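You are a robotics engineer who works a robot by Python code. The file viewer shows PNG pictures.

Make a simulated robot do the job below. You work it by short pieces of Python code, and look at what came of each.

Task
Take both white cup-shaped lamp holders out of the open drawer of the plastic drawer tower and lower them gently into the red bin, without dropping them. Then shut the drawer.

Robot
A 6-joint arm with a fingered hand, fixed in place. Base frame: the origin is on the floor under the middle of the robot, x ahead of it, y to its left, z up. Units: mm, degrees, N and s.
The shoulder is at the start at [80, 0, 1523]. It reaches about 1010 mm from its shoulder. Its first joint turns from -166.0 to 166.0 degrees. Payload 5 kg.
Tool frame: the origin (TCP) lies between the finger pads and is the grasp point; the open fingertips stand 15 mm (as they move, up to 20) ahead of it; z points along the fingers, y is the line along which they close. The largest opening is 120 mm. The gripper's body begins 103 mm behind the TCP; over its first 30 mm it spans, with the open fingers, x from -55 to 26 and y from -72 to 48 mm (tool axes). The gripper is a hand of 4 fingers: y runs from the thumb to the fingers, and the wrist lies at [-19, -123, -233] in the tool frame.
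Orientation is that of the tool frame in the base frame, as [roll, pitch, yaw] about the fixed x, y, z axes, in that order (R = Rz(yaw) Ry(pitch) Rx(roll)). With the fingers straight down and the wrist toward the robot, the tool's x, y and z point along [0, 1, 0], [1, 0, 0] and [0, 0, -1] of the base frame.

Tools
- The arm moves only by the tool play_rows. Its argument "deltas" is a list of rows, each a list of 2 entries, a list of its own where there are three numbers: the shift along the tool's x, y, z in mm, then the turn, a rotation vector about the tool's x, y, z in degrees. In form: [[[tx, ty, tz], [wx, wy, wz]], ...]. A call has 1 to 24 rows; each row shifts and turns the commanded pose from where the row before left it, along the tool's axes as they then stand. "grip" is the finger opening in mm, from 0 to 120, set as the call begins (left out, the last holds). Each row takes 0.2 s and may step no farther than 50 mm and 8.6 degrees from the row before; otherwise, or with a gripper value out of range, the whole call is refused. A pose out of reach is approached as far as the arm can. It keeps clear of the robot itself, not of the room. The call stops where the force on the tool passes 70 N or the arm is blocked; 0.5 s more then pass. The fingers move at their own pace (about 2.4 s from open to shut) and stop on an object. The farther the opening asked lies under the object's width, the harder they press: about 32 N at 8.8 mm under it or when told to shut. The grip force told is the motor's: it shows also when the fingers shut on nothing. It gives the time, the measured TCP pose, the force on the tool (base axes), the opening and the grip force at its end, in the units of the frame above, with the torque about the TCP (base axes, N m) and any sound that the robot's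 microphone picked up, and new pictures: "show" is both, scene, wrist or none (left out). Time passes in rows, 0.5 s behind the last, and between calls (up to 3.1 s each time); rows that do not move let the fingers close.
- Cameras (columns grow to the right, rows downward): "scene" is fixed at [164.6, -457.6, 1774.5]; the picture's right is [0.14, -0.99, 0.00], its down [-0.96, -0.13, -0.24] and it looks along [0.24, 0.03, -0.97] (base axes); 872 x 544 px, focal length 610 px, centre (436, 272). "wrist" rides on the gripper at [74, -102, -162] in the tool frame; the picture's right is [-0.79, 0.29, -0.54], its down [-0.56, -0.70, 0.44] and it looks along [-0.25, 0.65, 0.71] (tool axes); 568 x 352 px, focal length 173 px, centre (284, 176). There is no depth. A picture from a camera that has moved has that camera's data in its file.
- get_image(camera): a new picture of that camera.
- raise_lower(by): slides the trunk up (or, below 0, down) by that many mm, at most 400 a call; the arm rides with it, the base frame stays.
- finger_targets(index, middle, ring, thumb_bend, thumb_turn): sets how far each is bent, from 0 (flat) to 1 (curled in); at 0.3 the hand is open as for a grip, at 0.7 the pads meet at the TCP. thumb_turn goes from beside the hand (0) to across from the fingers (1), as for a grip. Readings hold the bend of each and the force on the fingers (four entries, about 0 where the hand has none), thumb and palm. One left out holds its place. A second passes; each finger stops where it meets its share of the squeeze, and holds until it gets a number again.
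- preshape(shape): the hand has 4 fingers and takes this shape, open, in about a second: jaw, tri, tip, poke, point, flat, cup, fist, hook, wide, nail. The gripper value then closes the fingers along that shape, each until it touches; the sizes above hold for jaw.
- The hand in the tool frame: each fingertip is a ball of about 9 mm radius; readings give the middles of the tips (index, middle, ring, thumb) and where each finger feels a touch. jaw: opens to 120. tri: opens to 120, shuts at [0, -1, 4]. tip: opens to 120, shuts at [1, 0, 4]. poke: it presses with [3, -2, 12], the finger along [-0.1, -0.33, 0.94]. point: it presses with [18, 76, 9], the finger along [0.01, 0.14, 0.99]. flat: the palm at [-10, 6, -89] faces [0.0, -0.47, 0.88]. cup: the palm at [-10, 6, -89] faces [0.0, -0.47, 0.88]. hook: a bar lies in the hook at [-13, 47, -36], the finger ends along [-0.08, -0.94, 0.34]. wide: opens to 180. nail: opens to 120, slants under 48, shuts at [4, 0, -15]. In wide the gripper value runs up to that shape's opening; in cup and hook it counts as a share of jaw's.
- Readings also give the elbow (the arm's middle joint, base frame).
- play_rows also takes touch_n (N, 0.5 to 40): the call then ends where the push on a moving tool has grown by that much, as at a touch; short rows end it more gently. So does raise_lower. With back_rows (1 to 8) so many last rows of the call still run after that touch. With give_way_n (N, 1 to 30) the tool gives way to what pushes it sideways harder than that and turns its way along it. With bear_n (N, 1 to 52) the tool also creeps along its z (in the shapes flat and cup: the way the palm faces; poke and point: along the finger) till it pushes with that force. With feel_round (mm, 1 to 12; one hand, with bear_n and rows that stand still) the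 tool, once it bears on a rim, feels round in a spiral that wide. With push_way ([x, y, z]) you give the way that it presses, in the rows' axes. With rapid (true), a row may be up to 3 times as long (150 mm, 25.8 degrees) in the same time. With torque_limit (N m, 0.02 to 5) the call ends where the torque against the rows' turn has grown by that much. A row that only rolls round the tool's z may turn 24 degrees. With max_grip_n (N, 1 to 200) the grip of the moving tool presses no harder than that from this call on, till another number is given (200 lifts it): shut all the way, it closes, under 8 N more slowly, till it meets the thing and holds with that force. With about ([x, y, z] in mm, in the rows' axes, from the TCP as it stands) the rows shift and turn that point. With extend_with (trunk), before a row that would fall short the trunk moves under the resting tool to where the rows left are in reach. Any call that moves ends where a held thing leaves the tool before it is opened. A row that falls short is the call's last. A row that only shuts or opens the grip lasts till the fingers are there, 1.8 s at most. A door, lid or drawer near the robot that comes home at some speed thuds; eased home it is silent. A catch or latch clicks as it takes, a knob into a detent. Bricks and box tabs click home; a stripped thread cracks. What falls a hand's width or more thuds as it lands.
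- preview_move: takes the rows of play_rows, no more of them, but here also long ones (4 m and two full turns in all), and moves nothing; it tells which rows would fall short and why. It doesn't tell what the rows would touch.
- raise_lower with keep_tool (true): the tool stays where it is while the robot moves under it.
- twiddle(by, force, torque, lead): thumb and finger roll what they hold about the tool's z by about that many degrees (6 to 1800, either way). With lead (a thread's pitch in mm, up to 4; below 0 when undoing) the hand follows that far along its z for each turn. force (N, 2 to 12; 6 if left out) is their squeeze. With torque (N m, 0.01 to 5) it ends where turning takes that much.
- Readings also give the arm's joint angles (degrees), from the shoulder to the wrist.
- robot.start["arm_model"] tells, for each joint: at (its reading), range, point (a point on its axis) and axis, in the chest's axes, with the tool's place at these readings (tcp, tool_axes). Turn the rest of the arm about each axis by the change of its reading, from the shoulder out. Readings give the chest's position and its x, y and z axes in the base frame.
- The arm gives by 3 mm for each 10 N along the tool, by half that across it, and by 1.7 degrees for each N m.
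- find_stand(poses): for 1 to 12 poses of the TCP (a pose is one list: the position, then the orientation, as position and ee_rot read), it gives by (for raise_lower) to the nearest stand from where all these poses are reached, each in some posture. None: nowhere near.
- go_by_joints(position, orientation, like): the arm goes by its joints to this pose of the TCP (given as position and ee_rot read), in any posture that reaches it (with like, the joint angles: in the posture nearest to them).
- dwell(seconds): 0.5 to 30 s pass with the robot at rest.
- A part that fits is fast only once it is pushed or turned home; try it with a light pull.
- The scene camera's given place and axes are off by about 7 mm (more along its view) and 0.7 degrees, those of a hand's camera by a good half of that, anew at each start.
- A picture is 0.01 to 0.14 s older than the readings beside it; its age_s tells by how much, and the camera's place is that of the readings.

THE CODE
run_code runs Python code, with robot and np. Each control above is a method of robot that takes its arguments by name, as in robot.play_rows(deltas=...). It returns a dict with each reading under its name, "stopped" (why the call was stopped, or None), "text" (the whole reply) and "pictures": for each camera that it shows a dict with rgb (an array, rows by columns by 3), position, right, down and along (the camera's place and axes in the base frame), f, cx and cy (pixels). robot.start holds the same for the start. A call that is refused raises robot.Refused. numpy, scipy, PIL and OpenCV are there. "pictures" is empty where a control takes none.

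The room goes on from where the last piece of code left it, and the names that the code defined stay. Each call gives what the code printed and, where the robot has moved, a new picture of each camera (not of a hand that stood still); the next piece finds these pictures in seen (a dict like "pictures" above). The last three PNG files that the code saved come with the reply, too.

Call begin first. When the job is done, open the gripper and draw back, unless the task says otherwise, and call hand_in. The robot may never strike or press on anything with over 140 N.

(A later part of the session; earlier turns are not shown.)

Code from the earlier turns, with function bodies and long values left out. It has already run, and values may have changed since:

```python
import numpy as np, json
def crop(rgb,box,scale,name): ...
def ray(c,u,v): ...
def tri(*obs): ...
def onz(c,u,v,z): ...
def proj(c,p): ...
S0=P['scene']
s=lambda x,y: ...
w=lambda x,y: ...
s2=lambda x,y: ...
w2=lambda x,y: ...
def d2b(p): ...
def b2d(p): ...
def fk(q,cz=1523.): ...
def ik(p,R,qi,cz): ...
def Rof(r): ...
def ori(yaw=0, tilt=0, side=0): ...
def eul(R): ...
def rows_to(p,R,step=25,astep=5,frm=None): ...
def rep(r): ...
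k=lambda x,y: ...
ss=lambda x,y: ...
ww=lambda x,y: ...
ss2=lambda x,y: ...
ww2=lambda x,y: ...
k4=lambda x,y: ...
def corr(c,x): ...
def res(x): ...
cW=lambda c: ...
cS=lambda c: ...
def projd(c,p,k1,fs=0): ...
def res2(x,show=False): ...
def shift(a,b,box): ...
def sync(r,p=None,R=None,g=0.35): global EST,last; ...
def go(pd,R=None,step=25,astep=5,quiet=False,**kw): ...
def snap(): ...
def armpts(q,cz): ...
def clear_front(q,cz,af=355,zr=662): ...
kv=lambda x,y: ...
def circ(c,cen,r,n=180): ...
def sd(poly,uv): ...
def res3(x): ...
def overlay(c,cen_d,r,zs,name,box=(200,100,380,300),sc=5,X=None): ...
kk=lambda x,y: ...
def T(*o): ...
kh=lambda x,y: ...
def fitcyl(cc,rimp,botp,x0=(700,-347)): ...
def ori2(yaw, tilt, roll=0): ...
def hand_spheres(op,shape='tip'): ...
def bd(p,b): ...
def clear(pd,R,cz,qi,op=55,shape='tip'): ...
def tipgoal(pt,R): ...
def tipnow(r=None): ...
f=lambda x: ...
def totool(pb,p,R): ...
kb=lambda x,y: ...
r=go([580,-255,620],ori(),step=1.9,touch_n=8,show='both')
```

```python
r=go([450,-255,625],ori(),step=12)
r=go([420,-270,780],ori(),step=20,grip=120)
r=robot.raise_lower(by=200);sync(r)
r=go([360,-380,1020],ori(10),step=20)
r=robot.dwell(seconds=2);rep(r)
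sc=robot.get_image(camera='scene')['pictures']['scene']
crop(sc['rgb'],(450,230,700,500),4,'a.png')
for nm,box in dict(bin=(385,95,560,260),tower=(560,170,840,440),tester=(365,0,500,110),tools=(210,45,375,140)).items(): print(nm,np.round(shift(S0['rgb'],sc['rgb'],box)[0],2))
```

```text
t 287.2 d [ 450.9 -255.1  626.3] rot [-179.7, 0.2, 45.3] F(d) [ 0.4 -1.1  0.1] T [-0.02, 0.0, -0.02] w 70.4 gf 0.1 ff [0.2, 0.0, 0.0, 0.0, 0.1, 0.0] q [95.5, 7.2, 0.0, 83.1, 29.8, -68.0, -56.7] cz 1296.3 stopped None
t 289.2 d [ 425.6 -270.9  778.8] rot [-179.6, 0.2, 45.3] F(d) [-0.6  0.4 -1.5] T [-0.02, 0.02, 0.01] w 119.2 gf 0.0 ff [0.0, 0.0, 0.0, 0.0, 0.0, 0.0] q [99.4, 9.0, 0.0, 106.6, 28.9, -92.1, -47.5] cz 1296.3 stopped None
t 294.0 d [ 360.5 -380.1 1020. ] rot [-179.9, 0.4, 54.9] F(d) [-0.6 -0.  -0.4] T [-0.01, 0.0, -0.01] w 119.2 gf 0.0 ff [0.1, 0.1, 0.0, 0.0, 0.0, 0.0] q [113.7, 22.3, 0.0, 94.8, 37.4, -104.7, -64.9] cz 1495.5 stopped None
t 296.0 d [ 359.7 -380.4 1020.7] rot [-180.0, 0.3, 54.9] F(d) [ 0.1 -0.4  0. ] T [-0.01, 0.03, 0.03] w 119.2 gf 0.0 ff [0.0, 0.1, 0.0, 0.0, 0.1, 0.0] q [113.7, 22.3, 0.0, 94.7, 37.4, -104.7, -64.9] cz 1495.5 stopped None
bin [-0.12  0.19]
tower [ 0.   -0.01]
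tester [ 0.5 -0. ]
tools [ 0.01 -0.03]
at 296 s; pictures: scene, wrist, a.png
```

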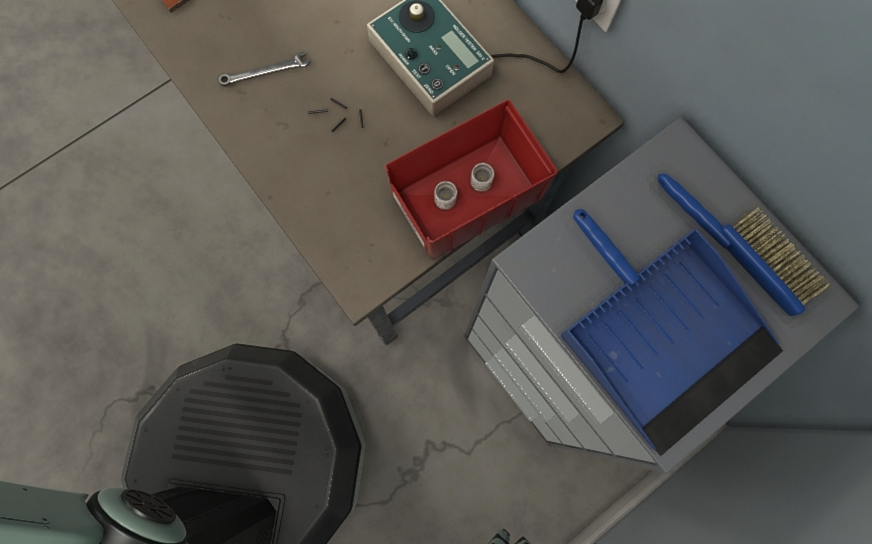

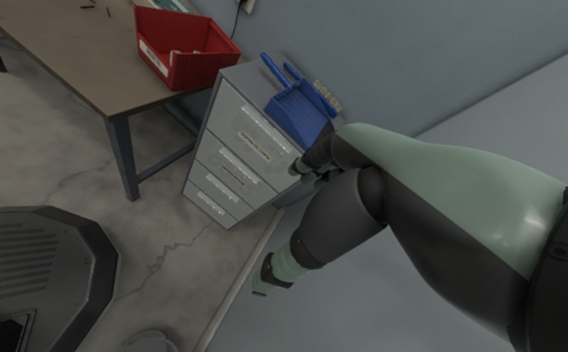

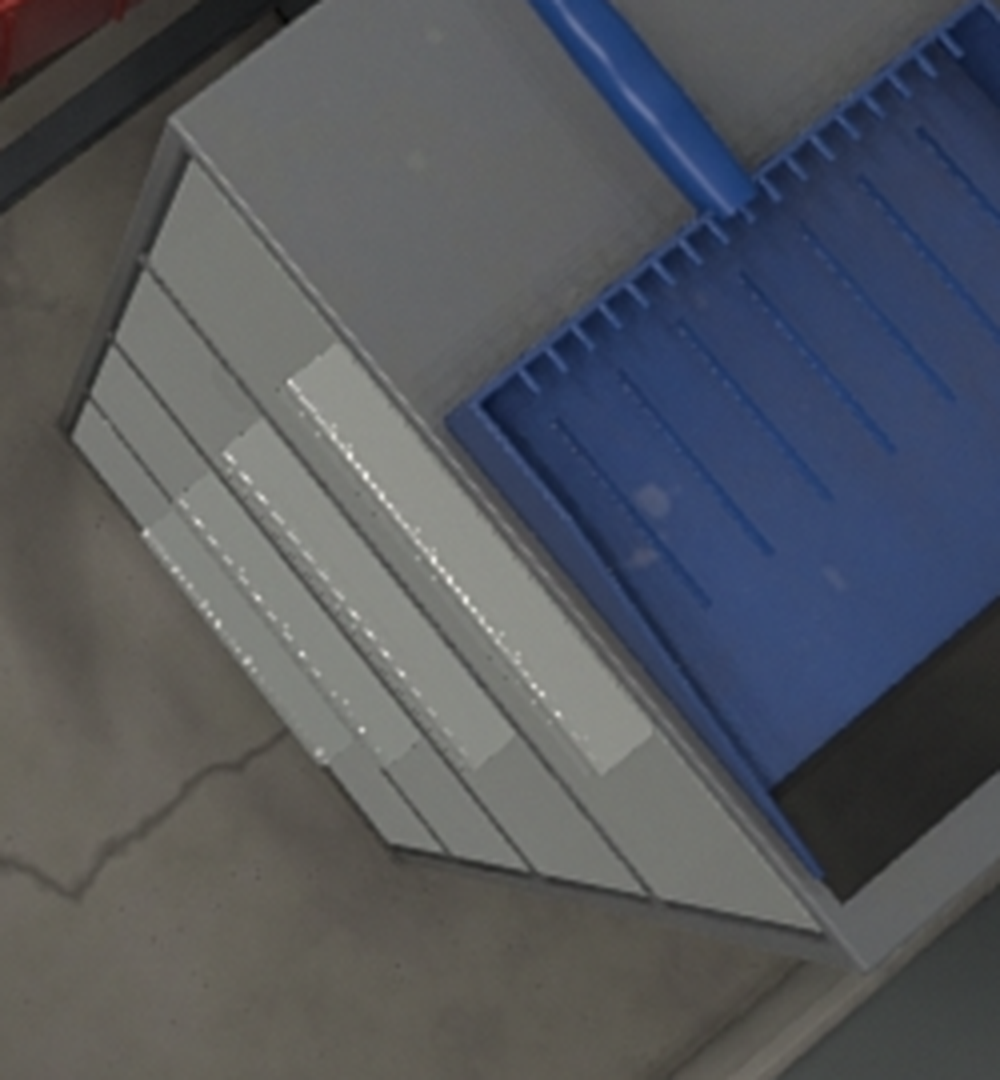

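Request:
hand_in()

```text
Handed in.
```

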